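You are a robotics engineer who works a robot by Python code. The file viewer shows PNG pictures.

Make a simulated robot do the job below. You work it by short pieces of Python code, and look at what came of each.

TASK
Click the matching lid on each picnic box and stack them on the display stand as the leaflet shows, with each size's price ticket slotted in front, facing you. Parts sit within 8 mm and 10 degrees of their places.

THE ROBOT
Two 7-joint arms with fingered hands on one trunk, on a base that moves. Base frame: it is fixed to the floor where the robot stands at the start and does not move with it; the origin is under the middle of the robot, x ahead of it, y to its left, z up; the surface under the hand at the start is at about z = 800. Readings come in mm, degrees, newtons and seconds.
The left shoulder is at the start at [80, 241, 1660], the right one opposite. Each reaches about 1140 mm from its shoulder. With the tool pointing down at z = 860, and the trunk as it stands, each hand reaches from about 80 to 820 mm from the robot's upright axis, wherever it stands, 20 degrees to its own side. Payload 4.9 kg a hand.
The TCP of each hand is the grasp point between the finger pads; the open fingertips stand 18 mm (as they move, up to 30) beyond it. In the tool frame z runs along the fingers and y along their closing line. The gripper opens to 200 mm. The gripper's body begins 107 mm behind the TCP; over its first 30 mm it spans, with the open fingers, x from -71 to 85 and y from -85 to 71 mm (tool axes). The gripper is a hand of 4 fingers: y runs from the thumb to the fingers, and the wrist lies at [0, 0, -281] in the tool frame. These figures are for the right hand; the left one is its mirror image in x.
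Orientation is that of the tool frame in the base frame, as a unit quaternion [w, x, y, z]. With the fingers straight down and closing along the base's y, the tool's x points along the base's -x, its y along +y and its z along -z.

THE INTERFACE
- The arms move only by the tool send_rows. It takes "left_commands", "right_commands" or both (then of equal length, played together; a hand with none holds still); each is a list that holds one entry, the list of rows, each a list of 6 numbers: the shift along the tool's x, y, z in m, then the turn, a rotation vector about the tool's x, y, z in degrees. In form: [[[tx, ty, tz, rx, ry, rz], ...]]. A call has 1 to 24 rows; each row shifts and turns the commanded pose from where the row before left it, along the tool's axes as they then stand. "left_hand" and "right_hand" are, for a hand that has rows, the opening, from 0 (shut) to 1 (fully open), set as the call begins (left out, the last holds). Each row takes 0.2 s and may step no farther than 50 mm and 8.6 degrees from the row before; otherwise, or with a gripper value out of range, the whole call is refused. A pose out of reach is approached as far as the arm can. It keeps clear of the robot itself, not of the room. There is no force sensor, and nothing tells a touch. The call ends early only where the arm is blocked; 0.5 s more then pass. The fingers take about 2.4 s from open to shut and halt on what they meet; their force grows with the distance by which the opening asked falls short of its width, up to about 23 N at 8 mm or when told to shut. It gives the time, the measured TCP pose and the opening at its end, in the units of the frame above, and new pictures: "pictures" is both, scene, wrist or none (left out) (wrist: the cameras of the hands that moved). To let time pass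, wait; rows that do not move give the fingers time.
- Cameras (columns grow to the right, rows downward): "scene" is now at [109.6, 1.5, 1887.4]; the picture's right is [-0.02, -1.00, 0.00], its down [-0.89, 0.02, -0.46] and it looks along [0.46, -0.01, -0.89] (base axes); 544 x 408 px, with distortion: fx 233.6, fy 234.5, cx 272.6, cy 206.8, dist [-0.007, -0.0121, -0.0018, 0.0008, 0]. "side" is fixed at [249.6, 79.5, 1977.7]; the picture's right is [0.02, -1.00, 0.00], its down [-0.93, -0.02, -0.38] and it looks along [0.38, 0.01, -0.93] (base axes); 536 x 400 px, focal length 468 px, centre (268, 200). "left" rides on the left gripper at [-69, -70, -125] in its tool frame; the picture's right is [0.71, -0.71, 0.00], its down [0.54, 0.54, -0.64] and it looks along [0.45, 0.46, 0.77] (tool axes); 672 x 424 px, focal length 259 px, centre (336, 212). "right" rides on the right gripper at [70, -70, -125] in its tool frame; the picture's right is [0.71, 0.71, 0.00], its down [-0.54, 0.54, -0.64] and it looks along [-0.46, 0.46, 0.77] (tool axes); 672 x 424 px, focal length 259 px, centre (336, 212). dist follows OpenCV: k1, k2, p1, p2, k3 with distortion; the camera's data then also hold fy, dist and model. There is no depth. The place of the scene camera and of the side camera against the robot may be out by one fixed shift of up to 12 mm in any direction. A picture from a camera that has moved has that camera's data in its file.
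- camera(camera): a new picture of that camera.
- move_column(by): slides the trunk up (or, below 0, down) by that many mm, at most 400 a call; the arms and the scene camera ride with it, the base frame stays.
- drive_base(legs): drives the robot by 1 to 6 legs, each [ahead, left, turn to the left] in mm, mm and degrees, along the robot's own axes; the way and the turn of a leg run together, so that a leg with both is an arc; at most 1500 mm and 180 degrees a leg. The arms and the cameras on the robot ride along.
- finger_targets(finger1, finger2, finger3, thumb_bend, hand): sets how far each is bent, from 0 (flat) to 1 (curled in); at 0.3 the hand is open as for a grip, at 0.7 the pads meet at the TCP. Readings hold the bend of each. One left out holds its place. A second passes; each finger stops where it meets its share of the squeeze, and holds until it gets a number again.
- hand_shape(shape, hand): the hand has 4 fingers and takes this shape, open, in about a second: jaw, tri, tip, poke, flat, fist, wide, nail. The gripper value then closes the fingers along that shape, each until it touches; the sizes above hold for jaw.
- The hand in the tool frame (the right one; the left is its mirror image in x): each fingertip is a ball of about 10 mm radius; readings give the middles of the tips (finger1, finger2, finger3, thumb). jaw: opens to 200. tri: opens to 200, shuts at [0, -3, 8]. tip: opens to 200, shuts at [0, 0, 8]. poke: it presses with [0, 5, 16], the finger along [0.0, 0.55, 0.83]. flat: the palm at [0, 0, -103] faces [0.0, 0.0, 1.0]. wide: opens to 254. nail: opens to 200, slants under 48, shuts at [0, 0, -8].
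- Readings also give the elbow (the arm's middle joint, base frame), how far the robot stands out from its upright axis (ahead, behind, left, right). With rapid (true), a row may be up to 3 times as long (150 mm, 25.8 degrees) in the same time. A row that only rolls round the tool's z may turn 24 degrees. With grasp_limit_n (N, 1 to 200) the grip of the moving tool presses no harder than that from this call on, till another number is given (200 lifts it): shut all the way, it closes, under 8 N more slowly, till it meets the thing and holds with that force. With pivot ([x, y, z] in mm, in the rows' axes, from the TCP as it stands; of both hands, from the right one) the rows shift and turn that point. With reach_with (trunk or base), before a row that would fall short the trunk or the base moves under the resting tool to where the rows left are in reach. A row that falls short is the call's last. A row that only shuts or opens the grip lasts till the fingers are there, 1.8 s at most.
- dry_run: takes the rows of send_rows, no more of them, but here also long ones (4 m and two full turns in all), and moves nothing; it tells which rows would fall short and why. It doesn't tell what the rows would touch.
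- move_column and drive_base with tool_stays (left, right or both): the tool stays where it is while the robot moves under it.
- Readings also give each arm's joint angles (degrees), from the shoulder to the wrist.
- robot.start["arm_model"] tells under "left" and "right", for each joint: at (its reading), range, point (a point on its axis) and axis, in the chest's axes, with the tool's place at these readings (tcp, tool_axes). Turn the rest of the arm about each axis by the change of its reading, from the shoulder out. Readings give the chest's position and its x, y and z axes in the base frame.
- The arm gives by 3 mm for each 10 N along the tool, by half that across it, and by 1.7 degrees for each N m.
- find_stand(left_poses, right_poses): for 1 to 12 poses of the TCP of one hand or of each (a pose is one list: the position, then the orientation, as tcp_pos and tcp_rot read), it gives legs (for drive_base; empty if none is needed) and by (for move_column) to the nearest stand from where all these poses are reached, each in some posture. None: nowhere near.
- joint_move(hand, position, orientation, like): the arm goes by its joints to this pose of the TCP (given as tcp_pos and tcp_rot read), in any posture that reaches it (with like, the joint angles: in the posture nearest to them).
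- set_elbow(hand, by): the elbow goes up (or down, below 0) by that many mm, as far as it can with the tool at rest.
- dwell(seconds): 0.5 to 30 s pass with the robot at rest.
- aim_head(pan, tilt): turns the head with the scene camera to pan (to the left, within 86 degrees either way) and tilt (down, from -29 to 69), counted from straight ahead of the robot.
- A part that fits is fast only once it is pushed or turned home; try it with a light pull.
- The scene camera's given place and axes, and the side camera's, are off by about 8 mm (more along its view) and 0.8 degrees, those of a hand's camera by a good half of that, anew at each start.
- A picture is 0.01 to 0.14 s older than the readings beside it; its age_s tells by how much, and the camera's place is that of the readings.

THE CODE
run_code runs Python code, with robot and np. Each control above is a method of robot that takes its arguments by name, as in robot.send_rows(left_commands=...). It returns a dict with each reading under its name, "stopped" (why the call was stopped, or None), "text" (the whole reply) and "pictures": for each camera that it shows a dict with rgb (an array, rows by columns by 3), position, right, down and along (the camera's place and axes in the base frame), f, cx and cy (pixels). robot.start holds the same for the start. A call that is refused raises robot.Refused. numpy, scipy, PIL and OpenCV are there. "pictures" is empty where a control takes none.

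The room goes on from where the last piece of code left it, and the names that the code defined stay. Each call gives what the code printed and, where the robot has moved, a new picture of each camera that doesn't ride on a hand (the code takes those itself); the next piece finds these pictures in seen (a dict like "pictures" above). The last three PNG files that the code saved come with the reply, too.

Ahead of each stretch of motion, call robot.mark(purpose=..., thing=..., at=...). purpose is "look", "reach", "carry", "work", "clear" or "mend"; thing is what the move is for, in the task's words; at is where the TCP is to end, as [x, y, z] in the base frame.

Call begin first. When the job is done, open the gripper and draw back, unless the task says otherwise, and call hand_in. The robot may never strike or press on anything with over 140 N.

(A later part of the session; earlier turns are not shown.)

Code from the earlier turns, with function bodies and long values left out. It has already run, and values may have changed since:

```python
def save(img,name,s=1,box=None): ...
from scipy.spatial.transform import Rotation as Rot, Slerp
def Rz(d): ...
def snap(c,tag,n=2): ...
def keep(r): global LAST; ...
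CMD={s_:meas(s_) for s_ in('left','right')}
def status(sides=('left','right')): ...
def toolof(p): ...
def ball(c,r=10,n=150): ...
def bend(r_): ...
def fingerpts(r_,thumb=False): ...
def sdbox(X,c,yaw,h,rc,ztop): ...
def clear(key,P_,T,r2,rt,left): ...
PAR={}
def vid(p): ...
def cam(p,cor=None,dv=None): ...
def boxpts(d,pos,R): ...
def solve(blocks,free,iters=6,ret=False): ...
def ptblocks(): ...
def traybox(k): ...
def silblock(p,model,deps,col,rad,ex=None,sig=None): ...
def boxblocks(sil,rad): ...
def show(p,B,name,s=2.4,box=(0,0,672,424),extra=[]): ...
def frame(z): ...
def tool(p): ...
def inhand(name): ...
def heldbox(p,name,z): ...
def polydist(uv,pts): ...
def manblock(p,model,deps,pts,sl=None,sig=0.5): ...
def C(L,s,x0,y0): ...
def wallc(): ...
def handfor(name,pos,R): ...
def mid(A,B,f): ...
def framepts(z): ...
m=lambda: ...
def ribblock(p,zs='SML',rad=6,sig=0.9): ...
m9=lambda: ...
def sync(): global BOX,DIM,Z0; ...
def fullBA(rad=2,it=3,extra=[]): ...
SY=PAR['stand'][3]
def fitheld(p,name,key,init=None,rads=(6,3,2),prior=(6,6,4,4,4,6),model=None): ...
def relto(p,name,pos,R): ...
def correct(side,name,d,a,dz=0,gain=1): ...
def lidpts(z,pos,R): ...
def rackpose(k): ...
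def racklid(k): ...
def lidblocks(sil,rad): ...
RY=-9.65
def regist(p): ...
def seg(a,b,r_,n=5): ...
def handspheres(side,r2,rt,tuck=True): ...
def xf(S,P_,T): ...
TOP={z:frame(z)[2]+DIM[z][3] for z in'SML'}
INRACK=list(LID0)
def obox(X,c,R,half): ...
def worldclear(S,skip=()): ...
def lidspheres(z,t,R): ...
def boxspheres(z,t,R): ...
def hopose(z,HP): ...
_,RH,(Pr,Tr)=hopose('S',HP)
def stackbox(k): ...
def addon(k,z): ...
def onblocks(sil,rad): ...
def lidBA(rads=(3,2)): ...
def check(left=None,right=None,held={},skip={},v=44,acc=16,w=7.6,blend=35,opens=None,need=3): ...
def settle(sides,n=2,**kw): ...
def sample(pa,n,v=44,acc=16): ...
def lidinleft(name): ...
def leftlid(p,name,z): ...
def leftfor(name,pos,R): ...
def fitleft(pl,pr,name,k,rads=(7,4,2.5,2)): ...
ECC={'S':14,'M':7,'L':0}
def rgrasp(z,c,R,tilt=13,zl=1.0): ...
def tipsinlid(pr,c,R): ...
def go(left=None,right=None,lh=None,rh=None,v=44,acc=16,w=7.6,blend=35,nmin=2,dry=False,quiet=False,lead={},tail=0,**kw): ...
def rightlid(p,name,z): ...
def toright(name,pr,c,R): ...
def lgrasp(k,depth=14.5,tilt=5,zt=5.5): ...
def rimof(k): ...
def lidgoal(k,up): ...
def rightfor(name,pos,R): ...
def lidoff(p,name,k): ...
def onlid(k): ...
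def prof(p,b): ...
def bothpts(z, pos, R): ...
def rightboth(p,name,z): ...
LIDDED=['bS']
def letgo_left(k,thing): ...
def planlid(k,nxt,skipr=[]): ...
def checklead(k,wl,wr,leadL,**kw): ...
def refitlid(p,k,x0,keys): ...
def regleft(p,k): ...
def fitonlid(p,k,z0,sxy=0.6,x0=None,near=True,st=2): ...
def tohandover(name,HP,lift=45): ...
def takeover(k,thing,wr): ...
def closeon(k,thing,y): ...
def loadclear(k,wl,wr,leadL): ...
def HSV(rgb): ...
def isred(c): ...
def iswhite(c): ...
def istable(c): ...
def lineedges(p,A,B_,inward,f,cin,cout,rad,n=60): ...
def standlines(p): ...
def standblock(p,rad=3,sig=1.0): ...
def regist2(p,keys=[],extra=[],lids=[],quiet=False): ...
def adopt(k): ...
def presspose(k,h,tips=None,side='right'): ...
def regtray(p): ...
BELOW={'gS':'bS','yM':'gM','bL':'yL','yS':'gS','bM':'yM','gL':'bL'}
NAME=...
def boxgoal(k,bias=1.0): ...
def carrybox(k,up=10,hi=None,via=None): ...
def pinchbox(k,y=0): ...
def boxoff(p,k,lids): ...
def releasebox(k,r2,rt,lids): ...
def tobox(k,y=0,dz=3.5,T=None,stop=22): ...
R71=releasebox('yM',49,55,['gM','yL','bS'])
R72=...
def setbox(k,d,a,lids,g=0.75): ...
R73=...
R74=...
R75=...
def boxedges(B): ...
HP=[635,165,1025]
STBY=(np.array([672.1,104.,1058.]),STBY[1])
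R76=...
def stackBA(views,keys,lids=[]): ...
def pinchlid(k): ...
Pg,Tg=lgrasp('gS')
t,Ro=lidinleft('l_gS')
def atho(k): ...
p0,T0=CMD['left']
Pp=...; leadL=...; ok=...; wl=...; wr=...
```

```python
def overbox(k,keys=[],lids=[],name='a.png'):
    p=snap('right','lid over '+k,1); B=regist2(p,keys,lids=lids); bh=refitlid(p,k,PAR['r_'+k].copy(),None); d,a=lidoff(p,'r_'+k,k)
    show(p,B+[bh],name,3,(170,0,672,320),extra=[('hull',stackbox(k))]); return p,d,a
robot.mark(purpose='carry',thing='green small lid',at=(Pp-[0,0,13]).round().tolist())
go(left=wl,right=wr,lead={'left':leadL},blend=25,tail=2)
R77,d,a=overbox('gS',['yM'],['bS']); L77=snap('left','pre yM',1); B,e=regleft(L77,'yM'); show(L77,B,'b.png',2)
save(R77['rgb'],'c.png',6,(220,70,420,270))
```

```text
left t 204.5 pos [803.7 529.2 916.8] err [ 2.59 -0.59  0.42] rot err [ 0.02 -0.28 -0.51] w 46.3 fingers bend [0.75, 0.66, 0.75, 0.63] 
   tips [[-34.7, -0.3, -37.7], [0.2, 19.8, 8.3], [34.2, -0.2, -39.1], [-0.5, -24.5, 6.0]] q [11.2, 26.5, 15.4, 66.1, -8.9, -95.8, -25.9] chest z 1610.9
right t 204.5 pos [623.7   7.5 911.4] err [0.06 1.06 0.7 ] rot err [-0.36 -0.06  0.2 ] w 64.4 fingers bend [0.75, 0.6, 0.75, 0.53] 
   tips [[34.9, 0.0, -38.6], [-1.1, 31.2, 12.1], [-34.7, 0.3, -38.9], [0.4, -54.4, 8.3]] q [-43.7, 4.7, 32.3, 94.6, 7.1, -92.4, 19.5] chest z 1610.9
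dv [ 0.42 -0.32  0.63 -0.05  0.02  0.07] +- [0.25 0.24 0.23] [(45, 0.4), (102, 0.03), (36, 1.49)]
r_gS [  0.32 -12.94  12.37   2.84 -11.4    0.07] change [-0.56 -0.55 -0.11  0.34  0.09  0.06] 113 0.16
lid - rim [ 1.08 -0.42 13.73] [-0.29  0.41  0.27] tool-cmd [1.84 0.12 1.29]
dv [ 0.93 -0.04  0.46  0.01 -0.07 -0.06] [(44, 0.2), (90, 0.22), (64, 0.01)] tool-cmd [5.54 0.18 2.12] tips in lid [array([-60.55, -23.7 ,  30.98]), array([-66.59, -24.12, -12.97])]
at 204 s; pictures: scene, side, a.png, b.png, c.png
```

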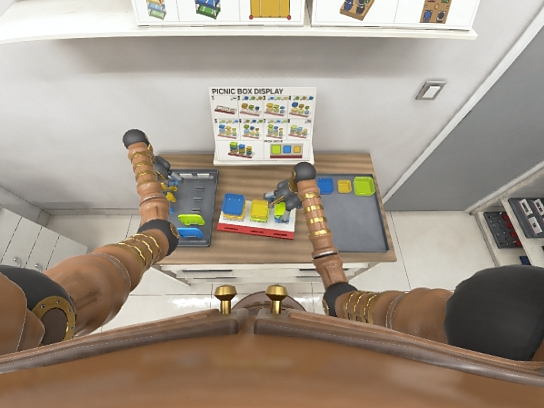

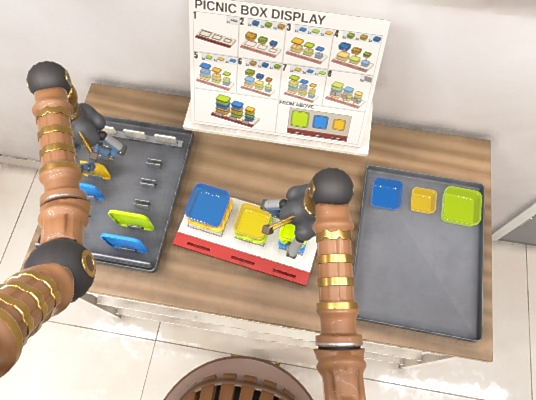

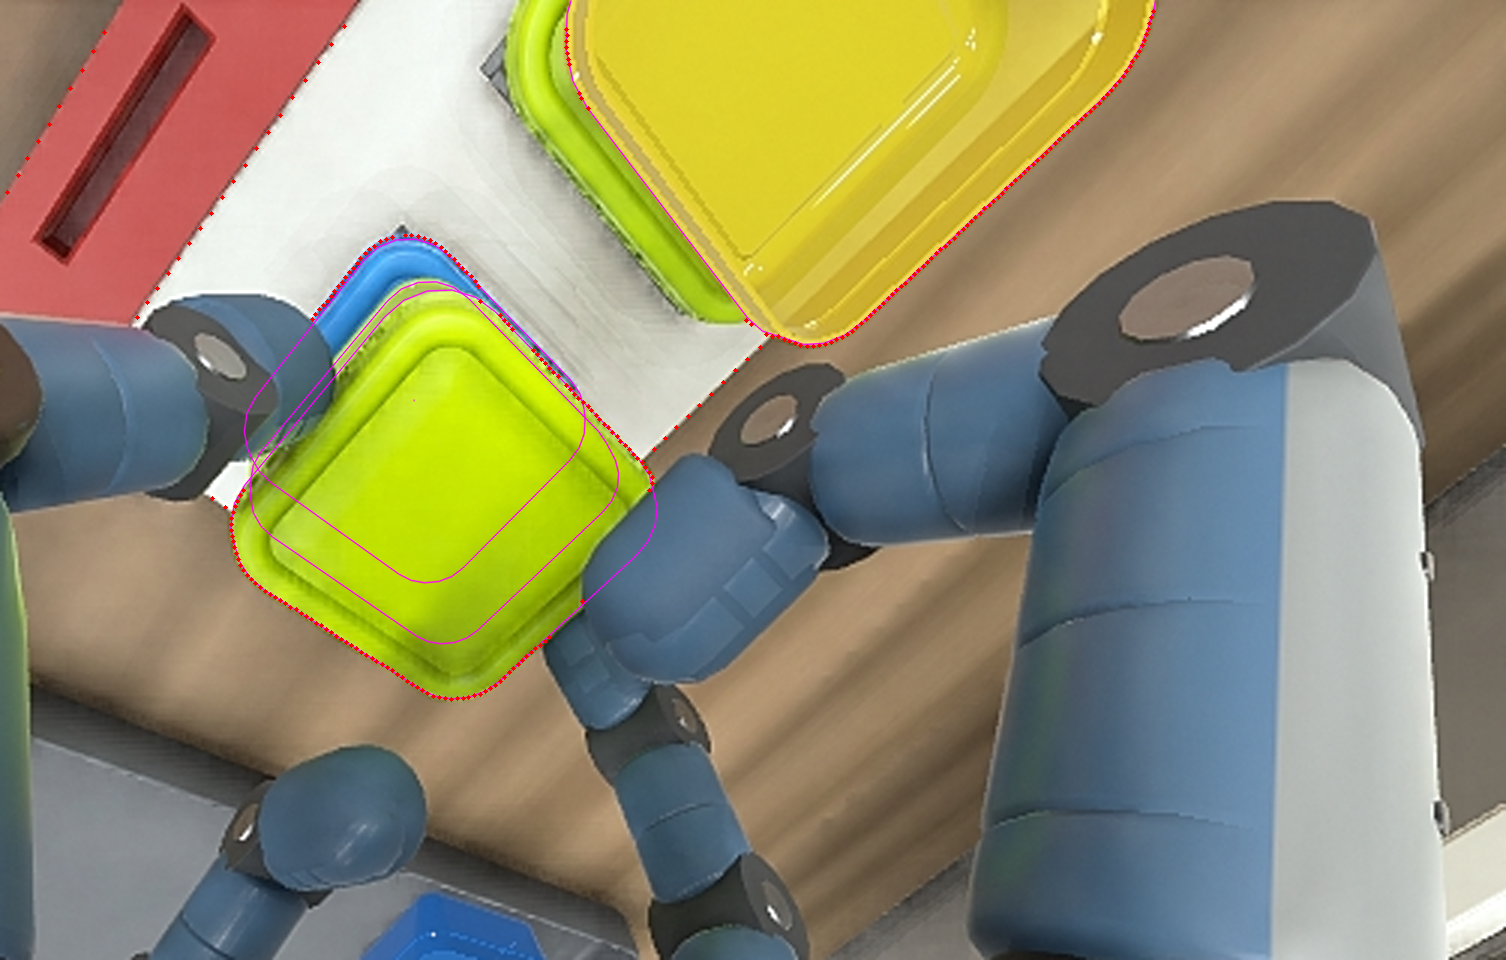

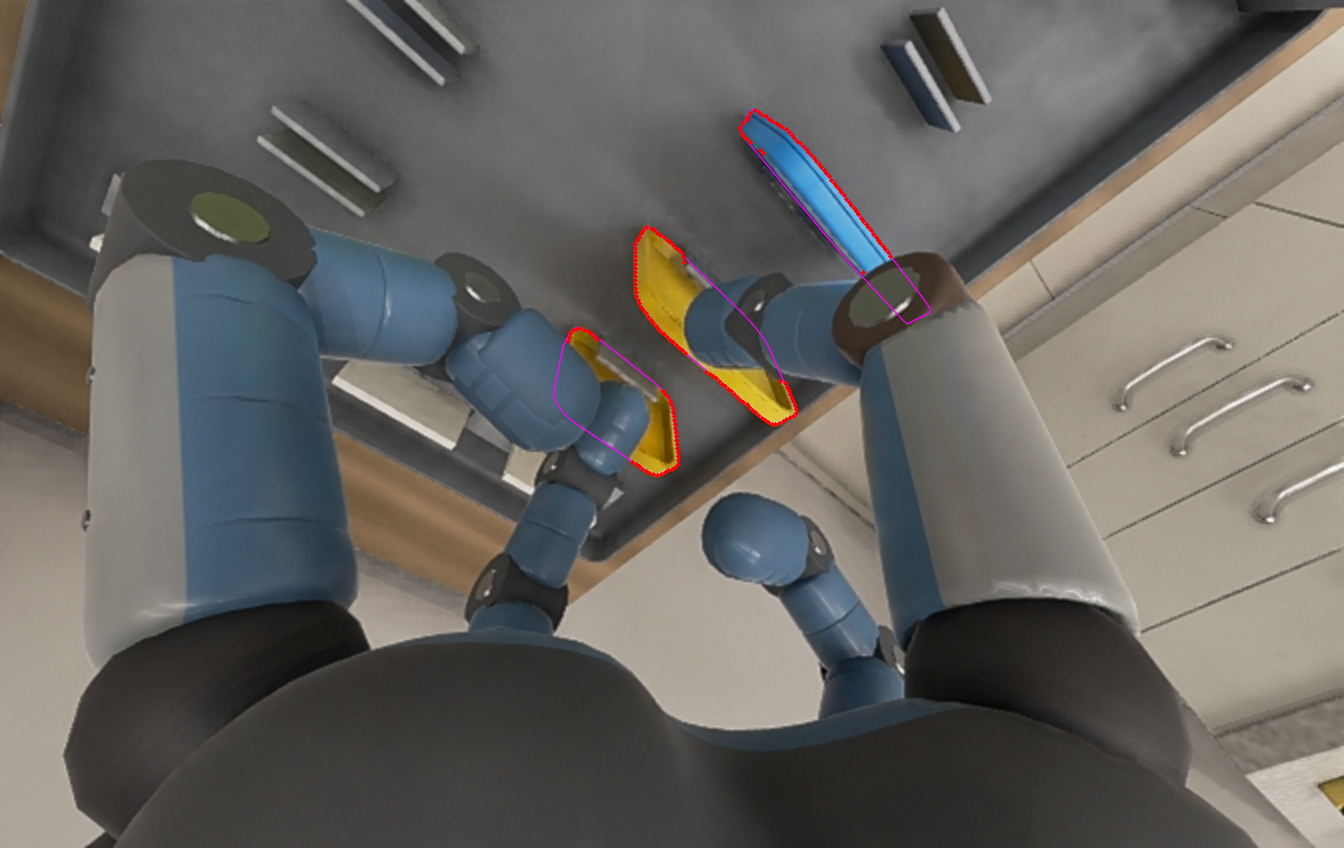

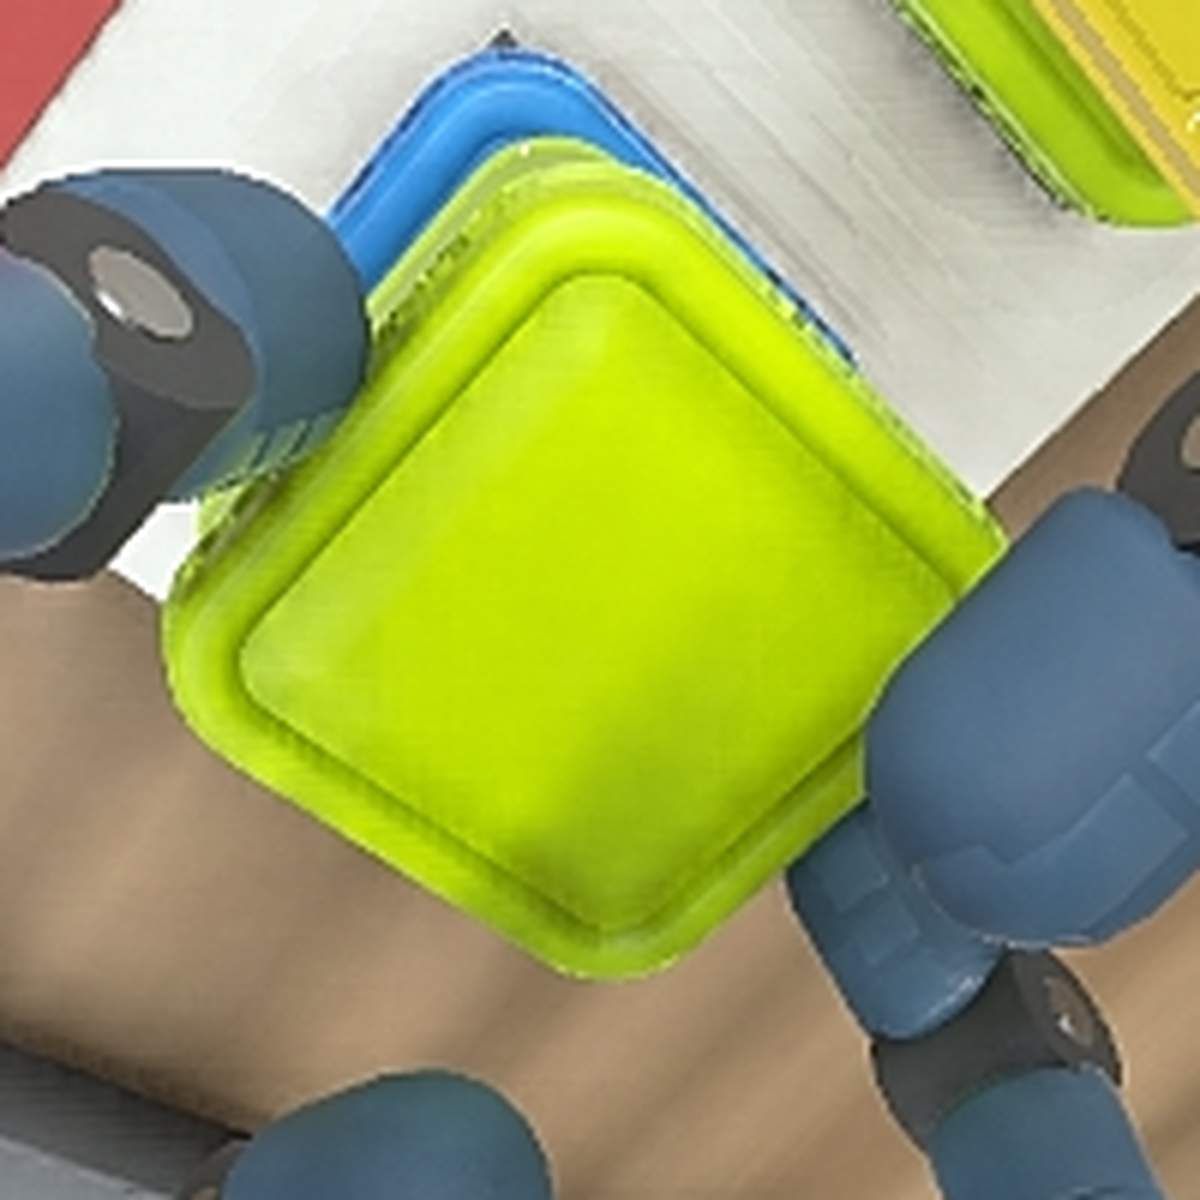

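```python
ex=[manblock(R77,lambda:stackbox('gS'),[],C([(372,290),(420,228),(470,168),(510,143),(560,137),(600,148),(198,520)],6,220,70),sig=0.3)]
B=regist2(R77,['yM'],extra=ex,lids=['bS']); d,a=lidoff(R77,'r_gS','gS'); print(ex[0][0]())
p0,T0=CMD['right']; Pg,Tg=lgrasp('yM'); Pg=Pg+Rz(RY)@[-3.6,0,0]+[0,-0.5,-1]
print(check(left=[(Pg,Tg)],skip={'left':['lid_yM']}))
go(left=[(Pg,Tg)],right=[(p0-d*[0.7,0.7,0]+[0,0,6.5-d[2]],T0)],acc=8,v=14,tail=1)
R78,d,a=overbox('gS',['yM'],['bS']); save(R78['rgb'],'c.png',6,(220,70,420,270))
L78=snap('left','at yM',1); B,e=regleft(L78,'yM')
```

```text
dv [ 1.39 -0.66  0.08 -0.08  0.12  0.22] +- [0.22 0.23 0.24] [(44, 1.05), (101, 0.22), (35, 0.4), (7, 0.58)]
lid - rim [ 2.84 -1.04 12.54] [-0.37  0.61  0.58] tool-cmd [ 3.68 -0.42  0.07]
[ 0.58  2.33  3.03  1.99  0.37 -0.17 -0.57]
3 rows {'left': (7.4, 'lid_bM', 3), 'hands': (358.4, '((72), (57))', 0.5)}
True
left t 205.6 pos [798.5 526.9 879.5] err [ 0.94 -2.99  0.12] rot err [ 0.02 -0.28 -0.51] w 46.3 fingers bend [0.75, 0.66, 0.75, 0.63] 
   tips [[-34.7, -0.3, -37.7], [0.2, 19.8, 8.3], [34.2, -0.2, -39.1], [-0.5, -24.5, 6.0]] q [11.7, 26.6, 15.3, 60.9, -8.9, -90.6, -25.6] chest z 1610.9
right t 205.6 pos [622.3   7.5 903.9] err [ 0.65  0.33 -0.76] rot err [-0.36 -0.06  0.2 ] w 64.4 fingers bend [0.75, 0.6, 0.75, 0.53] 
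   tips [[34.9, 0.0, -38.6], [-1.1, 31.2, 12.1], [-34.7, 0.3, -38.9], [0.4, -54.4, 8.3]] q [-43.7, 4.5, 32.2, 94.0, 7.2, -91.6, 19.4] chest z 1610.9
dv [ 1.02 -0.33  0.52 -0.06 -0.02  0.08] +- [0.26 0.24 0.21] [(45, 0.33), (105, 0.16), (36, 1.68)]
r_gS [  0.1  -13.52  12.28   3.01 -11.29   0.11] change [-0.22 -0.58 -0.1   0.17  0.11  0.04] 97 0.19
lid - rim [ 0.14 -0.62  7.5 ] [-0.09  0.53  0.3 ] tool-cmd [ 3.52 -0.76  1.07]
dv [ 1.35 -0.17 -0.29 -0.01 -0.01 -0.12] [(51, 0.4), (132, 0.21), (58, 0.12)] tool-cmd [ 5.77 -0.42  1.83] tips in lid [array([-23.23, -24.81,  27.57]), array([-29.36, -25.14, -16.37])]
at 206 s; pictures: scene, side, a.png, c.png
```

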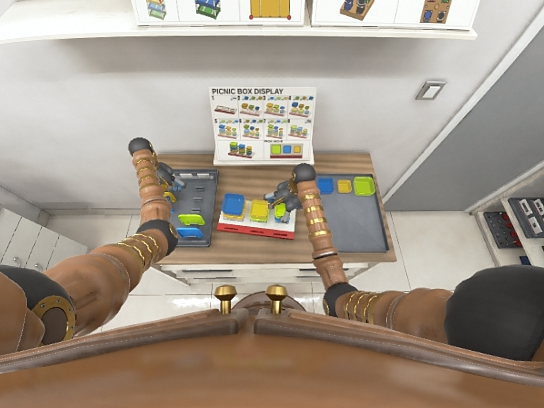

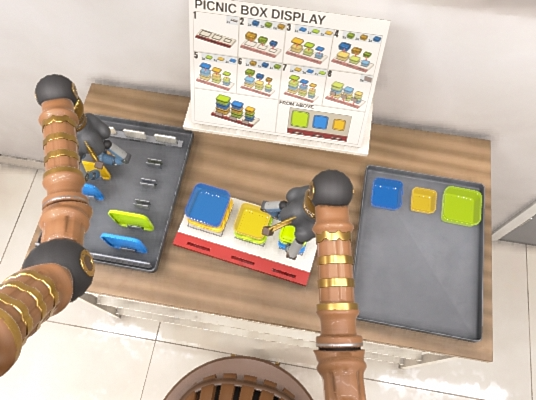

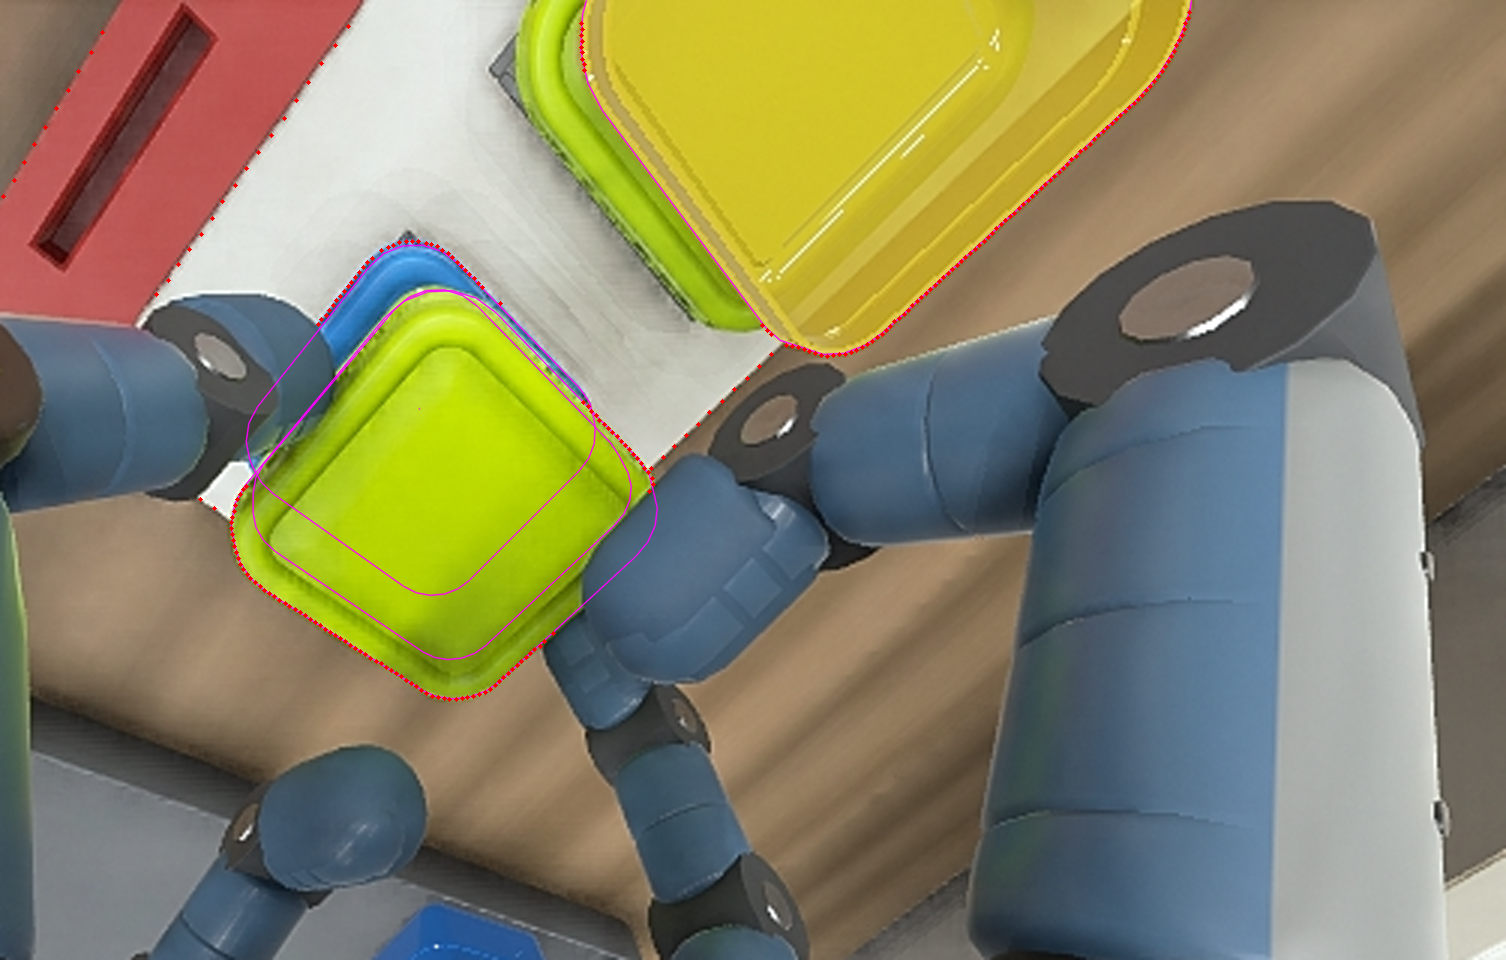

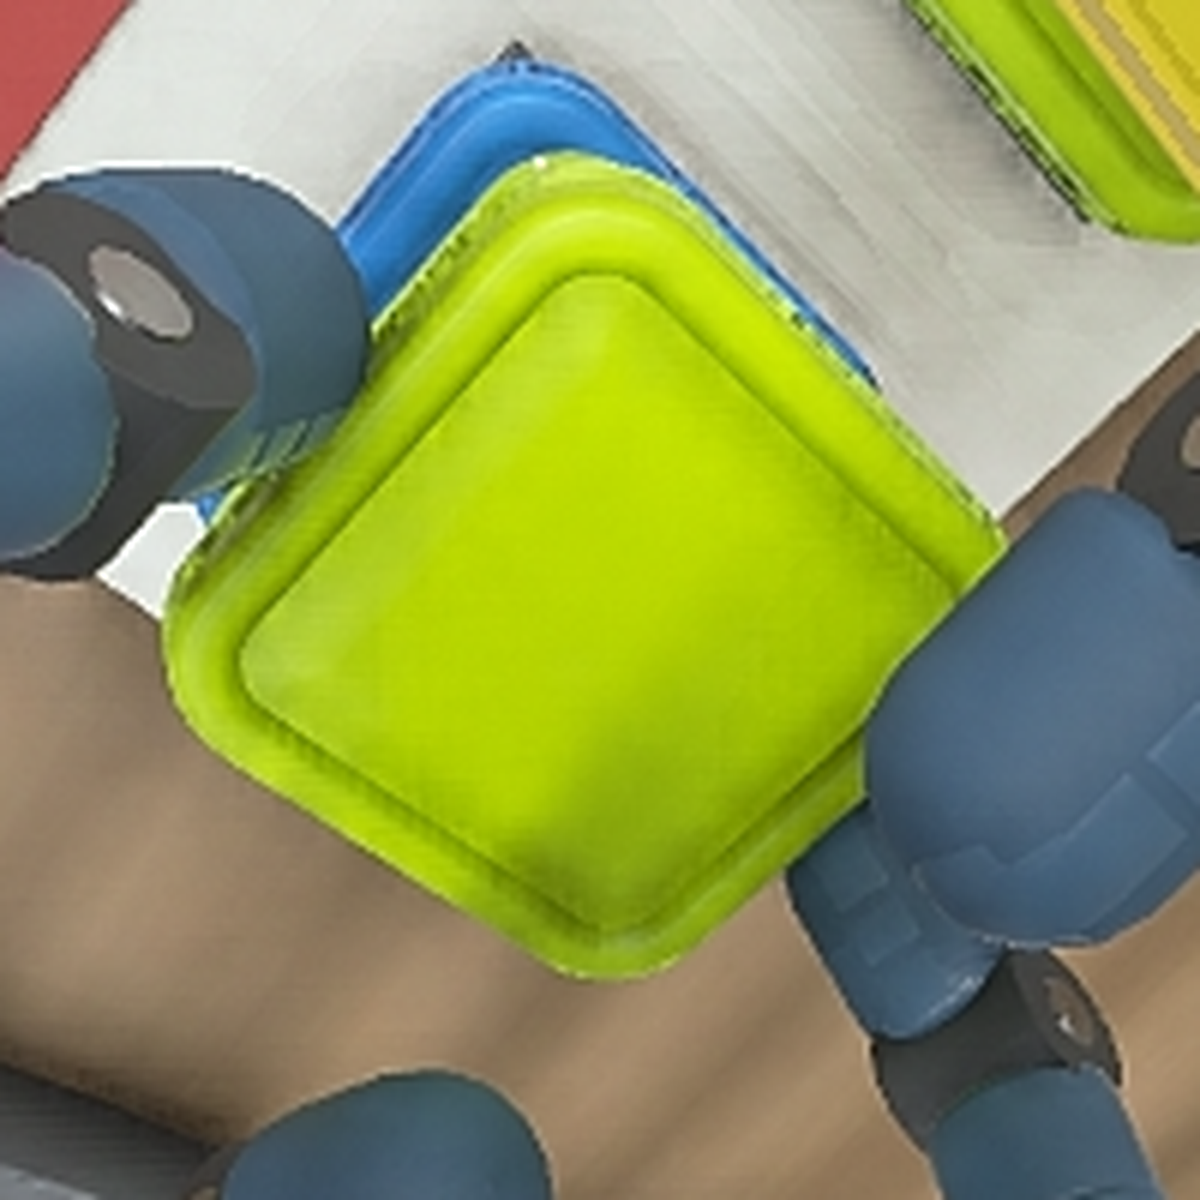

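```python
def seatlid(k,dxy,dz,keys=[],lids=[]):
    p0,T0=CMD['right']; go(right=[(p0+[dxy[0],dxy[1],dz],T0)],acc=3,tail=1)
    p=snap('right','seat '+k,1); B=regist2(p,keys,lids=lids); b=fitonlid(p,k,0,sxy=3,near=False); _=tipsinlid(p,PAR['ol_'+k][:3],Rz(SY-90))
    show(p,B+[b],'a.png',4,(200,40,470,300),extra=[('hull',stackbox(k))]); x=PAR['ol_'+k]
    return x[2]-rimof(k)[0][2]<1.6 and np.abs(x[4:]).max()<1.8
def releaselid(k,r2,rt,keys=[],lids=[]):
    robot.mark(purpose='clear',thing=NAME[k]+' lid',at=(CMD['right'][0]+[0,0,45]).round().tolist())
    keep(robot.finger_targets(finger2=bend(r2),thumb_bend=bend(rt),hand='right')); status(['right'])
    p=snap('right','rel lid '+k,1); B=regist2(p,keys,lids=lids); b=fitonlid(p,k,0,sxy=3,near=False); _=tipsinlid(p,PAR['ol_'+k][:3],Rz(SY-90))
    show(p,B+[b],'a.png',4,(200,40,470,300)); x=PAR['ol_'+k]; ok=x[2]-rimof(k)[0][2]<1.3 and np.abs(x[4:]).max()<1.5
    if ok: adopt(k); LIDDED.append(k); TOP[k[1]]=rimof(k)[0][2]+4
    return ok
ok=seatlid('gS',(-0.5,0.5),-7.3,['yM'],['bS'])
if ok: ok=releaselid('gS',49,63,['yM'],['bS'])
print(ok)
```

```text
right t 207.3 pos [622.3   8.  897.4] err [1.15 0.33 0.04] rot err [-0.36 -0.06  0.2 ] w 64.3 fingers bend [0.75, 0.6, 0.75, 0.53] 
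   tips [[34.9, 0.0, -38.6], [-1.1, 31.2, 12.1], [-34.7, 0.3, -38.9], [0.4, -54.4, 8.3]] q [-43.7, 4.4, 32.1, 93.0, 7.3, -90.5, 19.4] chest z 1610.9
dv [ 0.96 -1.91  0.37 -0.12 -0.07  0.07] +- [0.24 0.22 0.2 ] [(33, 0.29), (116, 0.15), (27, 1.65)]
lid on box gS [-0.78 -0.11  0.26 -0.06 -0.68  1.19] +- [0.11 0.1  0.36 0.22 0.82 0.64] 141 0.2
lid in right [  1.78 -13.84  12.04] [  2.64 -10.91   0.17] tips in lid [array([ 2.88, 45.02,  1.47]), array([  2.  , -40.68,   1.54])]
right t 208.6 pos [622.3   8.7 896.7] err [ 1.15  1.03 -0.66] rot err [-0.36 -0.06  0.2 ] w 72.3 fingers bend [0.75, 0.54, 0.75, 0.48] 
   tips [[34.9, 0.0, -38.6], [0.2, 46.9, 9.4], [-34.7, 0.3, -38.9], [0.0, -65.3, 7.9]] q [-43.7, 4.4, 32.1, 93.0, 7.3, -90.4, 19.4] chest z 1610.9
dv [ 1.09 -0.98 -0.29 -0.09 -0.06  0.14] +- [0.25 0.23 0.19] [(32, 0.2), (115, 0.13), (34, 1.5)]
lid on box gS [-2.94  0.27  0.32  0.36 -0.54  0.54] +- [0.09 0.14 0.33 0.25 0.72 0.55] 156 0.16
lid in right [  0.87 -16.01  10.22] [  2.55 -10.98   0.28] tips in lid [array([ 0.78, 62.82,  3.49]), array([  1.32, -49.33,  -0.09])]
gS off its frame by [-3.2   1.78 36.51  0.16]
True
at 209 s; pictures: scene, side, a.png
```

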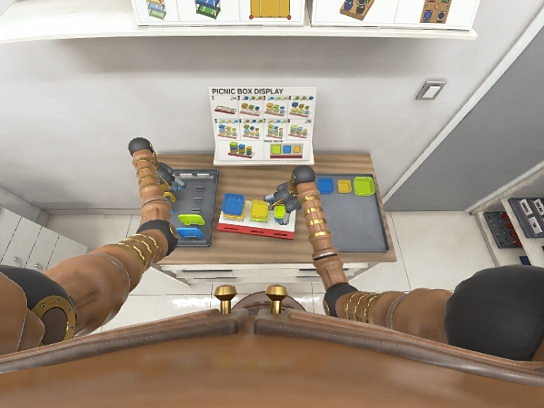

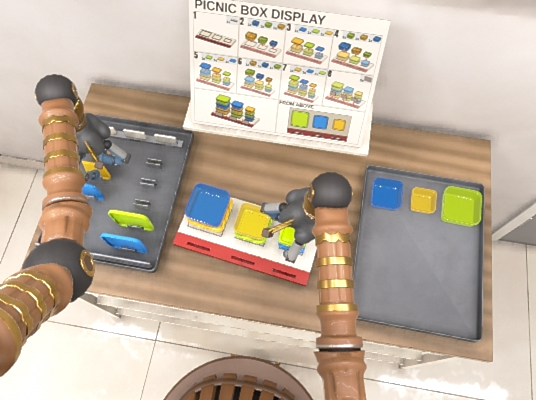

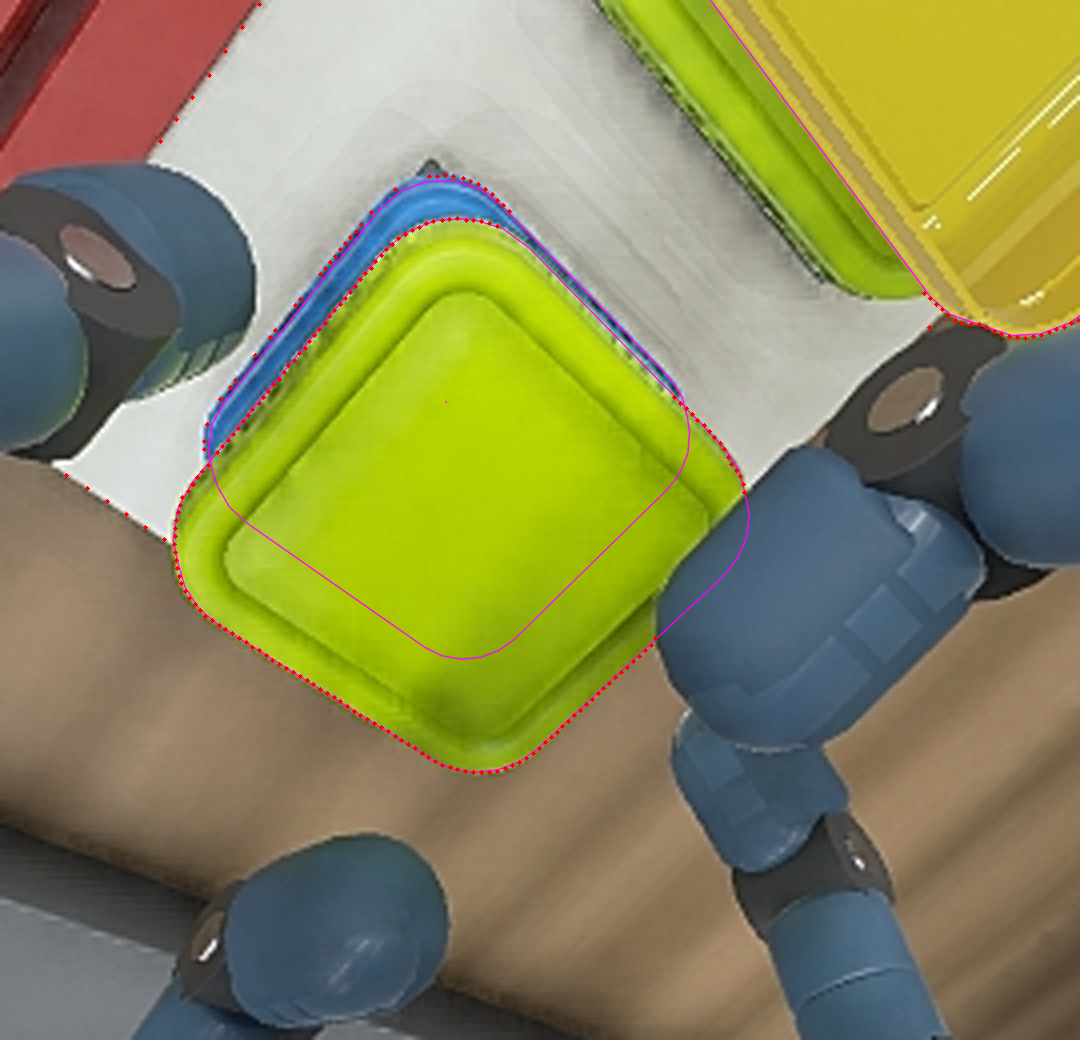

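```python
def toho(k,near,w1=(-25,-10,115)):
    wl=tohandover('l_'+k,HP); p0,T0=CMD['left']; wl=[(p0+w1,mid(T0,wl[-1][1],0.12))]+wl[2:]; t,Ro=lidinleft('l_'+k)
    ldL=[(p0+[0,0,12],T0),(p0+[0,0,32],T0)]; q0,U0=CMD['right']; ldR=[(q0+[0,0,8],U0),(q0+[0,0,22],U0)]; wr=[(q0+[0,0,55],U0),STBY]
    sv=dict(CMD); CMD['left']=ldL[-1]; CMD['right']=ldR[-1]
    try: ok=check(left=wl,right=wr,held={'left':lidspheres(k[1],t,Ro)},skip={'right':near},blend=25,need=8)
    finally: CMD.update(sv)
    kw=dict(left=wl,right=wr,blend=25,lead={'left':ldL,'right':ldR})
    if not(ok and go(dry=True,**kw)): return False,None
    robot.mark(purpose='carry',thing=NAME[k]+' lid',at=wl[-1][0].round().tolist())
    go(tail=1,**kw); return atho(k)
ok=pinchlid('yM')
if ok: ok,wr=toho('yM',['S'],(-20,-30,115))
print(ok)
```

```text
left t 209.9 pos [798.6 526.9 879.6] err [ 1.04 -2.99  0.22] rot err [ 0.   -0.44 -0.58] w 43.1 fingers bend [0.75, 0.72, 0.75, 0.68] 
   tips [[-34.7, -0.3, -37.7], [0.5, 5.1, 4.7], [34.2, -0.2, -39.1], [-0.6, -12.0, 6.6]] q [11.7, 26.5, 15.3, 61.0, -8.8, -90.6, -25.6] chest z 1610.9
l_yM [23.7  -5.48 33.35 -5.1  -1.2  -0.52] +- [0.29 0.22 0.49 0.18 0.43 0.17] n 120 med res 0.02
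17 rows {'left': (38.9, 'lid_bM', 0.5), 'right': (56.8, 'stackM', 0.5), 'hands': (43.1, '((11), (57))', 17), 'left load': (40.5, 'lid_bM', 2)}
19 rows: in reach
left t 214.9 pos [ 598.6  186.3 1030.5] err [-2.2  -1.13 -1.9 ] rot err [ 0.2  -0.11 -0.25] w 42.1 fingers bend [0.75, 0.72, 0.75, 0.68] 
   tips [[-34.7, -0.3, -37.7], [-0.1, 7.4, 5.3], [34.2, -0.2, -39.1], [-0.4, -11.2, 5.2]] q [5.9, -15.8, 8.5, 92.6, 95.5, -74.3, -104.2] chest z 1610.1
right t 214.9 pos [ 674.3  105.4 1057. ] err [ 2.2  1.4 -1. ] rot err [ 0.   -0.    0.11] w 72.3 fingers bend [0.75, 0.54, 0.75, 0.48] 
   tips [[34.9, 0.0, -38.6], [0.3, 49.8, 7.6], [-34.7, 0.3, -38.9], [0.0, -65.3, 7.9]] q [-45.5, 22.5, 24.0, 93.2, -9.7, -113.5, -10.5] chest z 1610.1
l_yM [23.33 -8.09 34.69  0.61 -0.96 -1.53] +- [0.56 0.62 0.76 0.2  0.24 0.26] [(110, np.float64(0.21)), (110, np.float64(0.03))] [-0.15  1.04  0.81 -0.04 -0.03  0.04] [ 0.15 -1.06 -0.82 -0.06  0.   -0.01]
[ 634.43  163.45 1025.07] [ 0.77  1.24 -0.  ] right tool-cmd [ 1.98 -0.95 -1.92]
5 rows {'right': (114.6, 'stackL', 5), 'hands': (8.7, '((9), (52))', 5)}
5 rows {'right': (114.7, 'stackL', 5), 'hands': (9.0, '((9), (52))', 5)}
True
at 215 s; pictures: scene, side, c.png, a.png, b.png
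```

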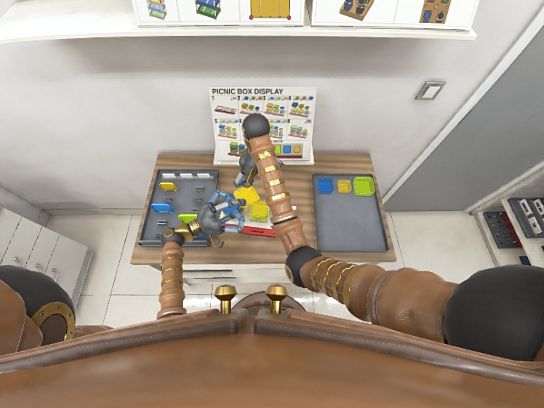

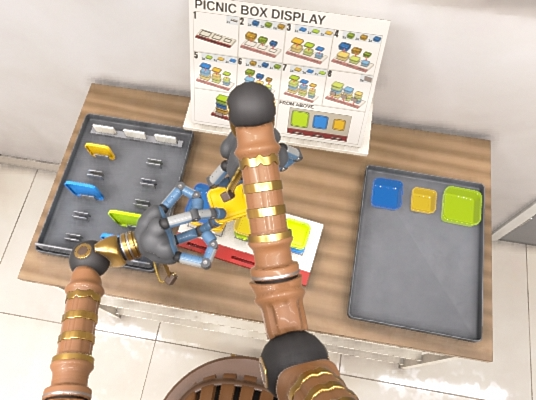

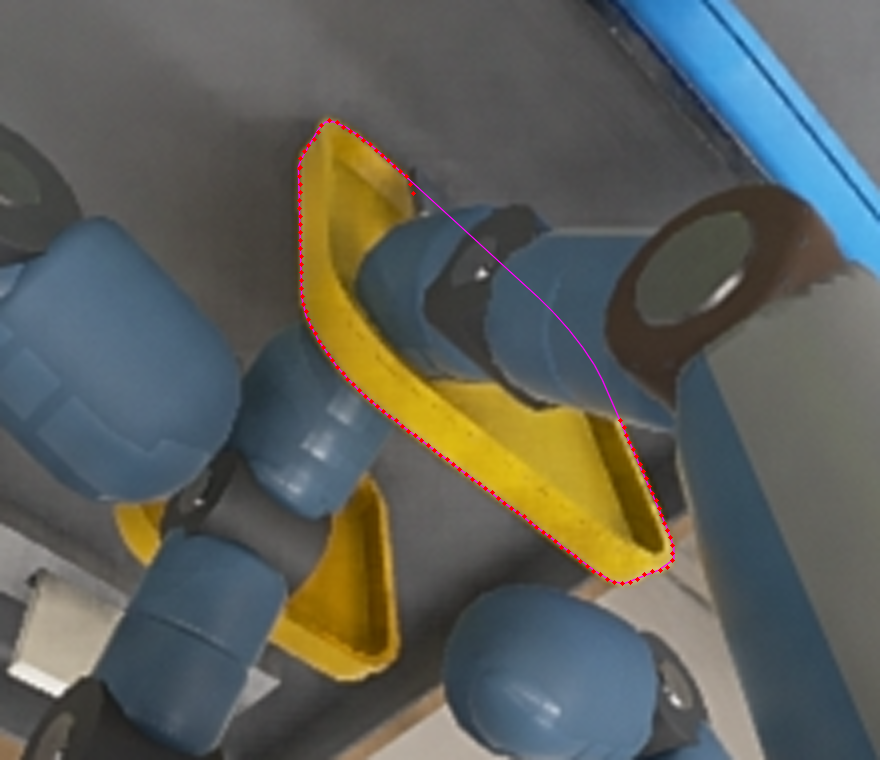

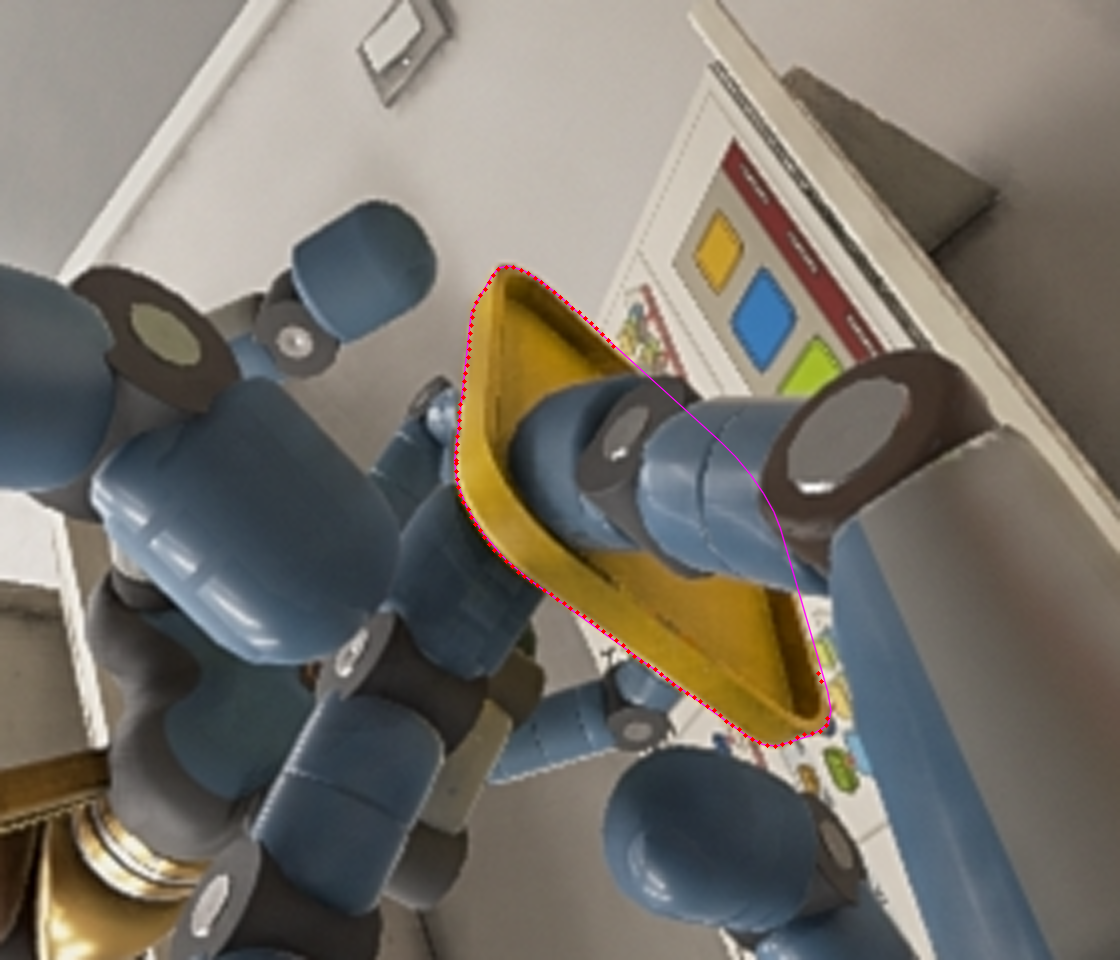

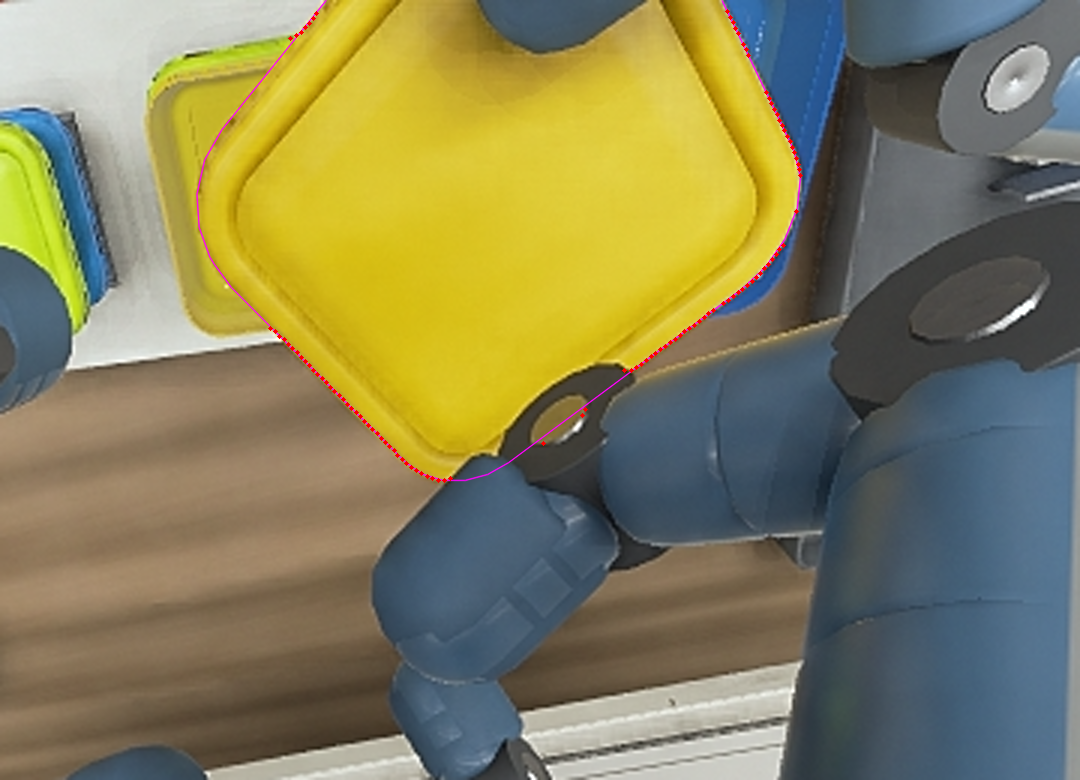

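```python
ok=takeover('yM','yellow middle lid',wr)
if ok:
    Pp,Tp,leadL,wl=planlid('yM','bL'); pr_,Tr=CMD['right']
    wr=[(pr_+[8,-35,-8],mid(Tr,Tp,0.25)),(Pp+[0,0,40],Tp),(Pp,Tp)]
    ok=checklead('yM',wl,wr,leadL) and loadclear('yM',wl,wr,leadL)>2; print(ok)
    if ok and np.abs(PAR['r_yM'][3:]-[0,-12,0]).max()<6:
        robot.mark(purpose='carry',thing='yellow middle lid',at=(Pp-[0,0,13]).round().tolist())
        go(left=wl,right=wr,lead={'left':leadL},blend=25,tail=2)
        R79,d,a=overbox('yM',['bL'],['gM']); L79=snap('left','pre bL',1); B,e=regleft(L79,'bL'); show(L79,B,'b.png',2)
        save(R79['rgb'],'c.png',6,(220,60,440,280))
```

```text
right t 216.5 pos [ 642.5  166.8 1033.9] err [ 1.36  3.58 -1.61] rot err [-0.11 -0.13  0.12] w 72.3 fingers bend [0.75, 0.54, 0.75, 0.48] 
   tips [[34.9, 0.0, -38.6], [0.3, 49.8, 7.6], [-34.7, 0.3, -38.9], [0.0, -65.3, 7.9]] q [-49.1, 21.1, 28.5, 91.5, 4.2, -112.5, -5.8] chest z 1610.1
l_yM [22.89 -8.62 33.82  0.38 -0.96 -1.38] +- [0.57 0.63 0.84 0.21 0.24 0.23] [(106, np.float64(0.23)), (132, np.float64(0.21))] [ 0.06  1.1   1.04 -0.04 -0.04  0.04] [-0.07 -1.09 -1.05 -0.05  0.03 -0.01]
lid in right [ 0.14 -6.82  8.33] [ -0.15 -13.     0.05] tips in lid [array([-0.06, 56.62,  0.6 ]), array([  0.31, -58.48,   0.54])]
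right t 217.6 pos [ 642.1  166.4 1033.8] err [ 0.96  3.18 -1.71] rot err [-0.11 -0.13  0.12] w 64.8 fingers bend [0.75, 0.55, 0.75, 0.52] 
   tips [[34.9, 0.0, -38.6], [0.0, 45.8, 11.2], [-34.7, 0.3, -38.9], [-0.1, -55.3, 8.6]] q [-49.1, 21.0, 28.6, 91.5, 4.2, -112.5, -5.8] chest z 1610.1
l_yM [23.61 -9.36 33.34  0.57  0.42 -3.16] +- [0.59 0.59 0.74 0.22 0.25 0.2 ] [(106, np.float64(0.32)), (125, np.float64(0.22))] [ 0.04  1.12  0.97 -0.05 -0.03  0.04] [-0.04 -1.11 -0.98 -0.05  0.02 -0.01]
lid in right [ 0.8  -5.24  9.32] [  1.81 -12.85  -1.13] tips in lid [array([ 1.54, 51.05, -0.52]), array([ -0.12, -50.07,  -0.96])]
half width 50.55945639438402 want 50.21007693368969
left t 218.7 pos [ 598.4  185.  1031.5] err [-2.4  -2.43 -0.9 ] rot err [ 0.2  -0.11 -0.25] w 46.4 fingers bend [0.75, 0.66, 0.75, 0.63] 
   tips [[-34.7, -0.3, -37.7], [-0.3, 19.3, 7.4], [34.2, -0.2, -39.1], [-0.3, -24.4, 6.0]] q [5.9, -15.8, 8.5, 92.7, 95.5, -74.3, -104.2] chest z 1610.1
right t 218.7 pos [ 642.6  166.5 1034. ] err [ 1.46  3.28 -1.51] rot err [-0.11 -0.13  0.12] w 63.8 fingers bend [0.75, 0.54, 0.75, 0.52] 
   tips [[34.9, 0.0, -38.6], [0.1, 47.9, 11.0], [-34.7, 0.3, -38.9], [-0.2, -52.6, 7.4]] q [-49.1, 21.1, 28.6, 91.5, 4.2, -112.5, -5.8] chest z 1610.1
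l_yM [26.5  -9.26 32.63  0.34  0.54 -3.26] +- [0.61 0.6  0.74 0.22 0.29 0.19] [(105, np.float64(0.22)), (74, np.float64(0.18))] [-0.21  0.73  0.75 -0.04 -0.04  0.03] [ 0.23 -0.71 -0.74 -0.03  0.01 -0.02]
lid in right [-0.06 -4.97 10.24] [  1.92 -13.1   -1.19] tips in lid [array([ 0.97, 52.86,  0.93]), array([ -0.38, -47.7 ,   1.26])]
r_yM [ -0.06  -4.97  10.24   1.92 -13.1   -1.19]
left tips in lid [array([-25.66, -28.13,  26.85]), array([-26.79, -25.63, -16.78])]
18 rows {'left': (14.7, 'lid_bL', 18), 'right': (5.9, 'stackM', 18), 'hands': (9.8, '((8), (52))', 0.5), 'right load': (7.2, 'stackM', 18)}
19 rows: in reach
lid to left hand [  5.  32.  58.  73.  87.  98. 109. 120. 131. 143. 155. 165. 171. 177. 182. 177. 167. 162.]
True
left t 223.3 pos [593.  403.7 929.9] err [ 1.34 -1.82 -2.16] rot err [ 0.2  -0.13 -0.35] w 46.4 fingers bend [0.75, 0.66, 0.75, 0.63] 
   tips [[-34.7, -0.3, -37.7], [0.1, 19.2, 7.4], [34.2, -0.2, -39.1], [-0.3, -24.4, 6.0]] q [0.6, -3.6, 8.2, 106.2, -0.6, -107.1, -9.3] chest z 1610.1
right t 223.3 pos [645.4 114.5 913.9] err [-0.85  0.01 -1.99] rot err [ 0.06 -0.03  0.15] w 63.8 fingers bend [0.75, 0.54, 0.75, 0.52] 
   tips [[34.9, 0.0, -38.6], [0.2, 48.1, 11.6], [-34.7, 0.3, -38.9], [-0.2, -52.6, 7.4]] q [-52.8, 10.7, 33.9, 88.5, 4.8, -89.5, 27.5] chest z 1610.1
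dv [ 0.36 -0.89 -0.26 -0.04 -0.04 -0.04] +- [0.24 0.24 0.22] [(44, 0.21), (133, 0.22), (39, 0.44)]
r_yM [  0.28  -4.64  10.17   2.27 -13.11  -0.97] change [ 0.33  0.33 -0.07  0.35 -0.02  0.22] 117 0.21
lid - rim [ 2.07 -0.88 10.25] [ 0.01  0.23 -0.31] tool-cmd [ 1.63 -1.06 -2.4 ]
dv [ 0.79 -0.04  0.28  0.02 -0.03 -0.05] [(36, 0.22), (62, 0.22), (74, 0.23), (113, 0.02)] tool-cmd [ 3.44 -0.82 -0.43] tips in lid [array([-66.84, -33.  ,  28.19]), array([-71.89, -33.14, -15.14])]
at 223 s; pictures: scene, side, a.png, b.png, c.png
```

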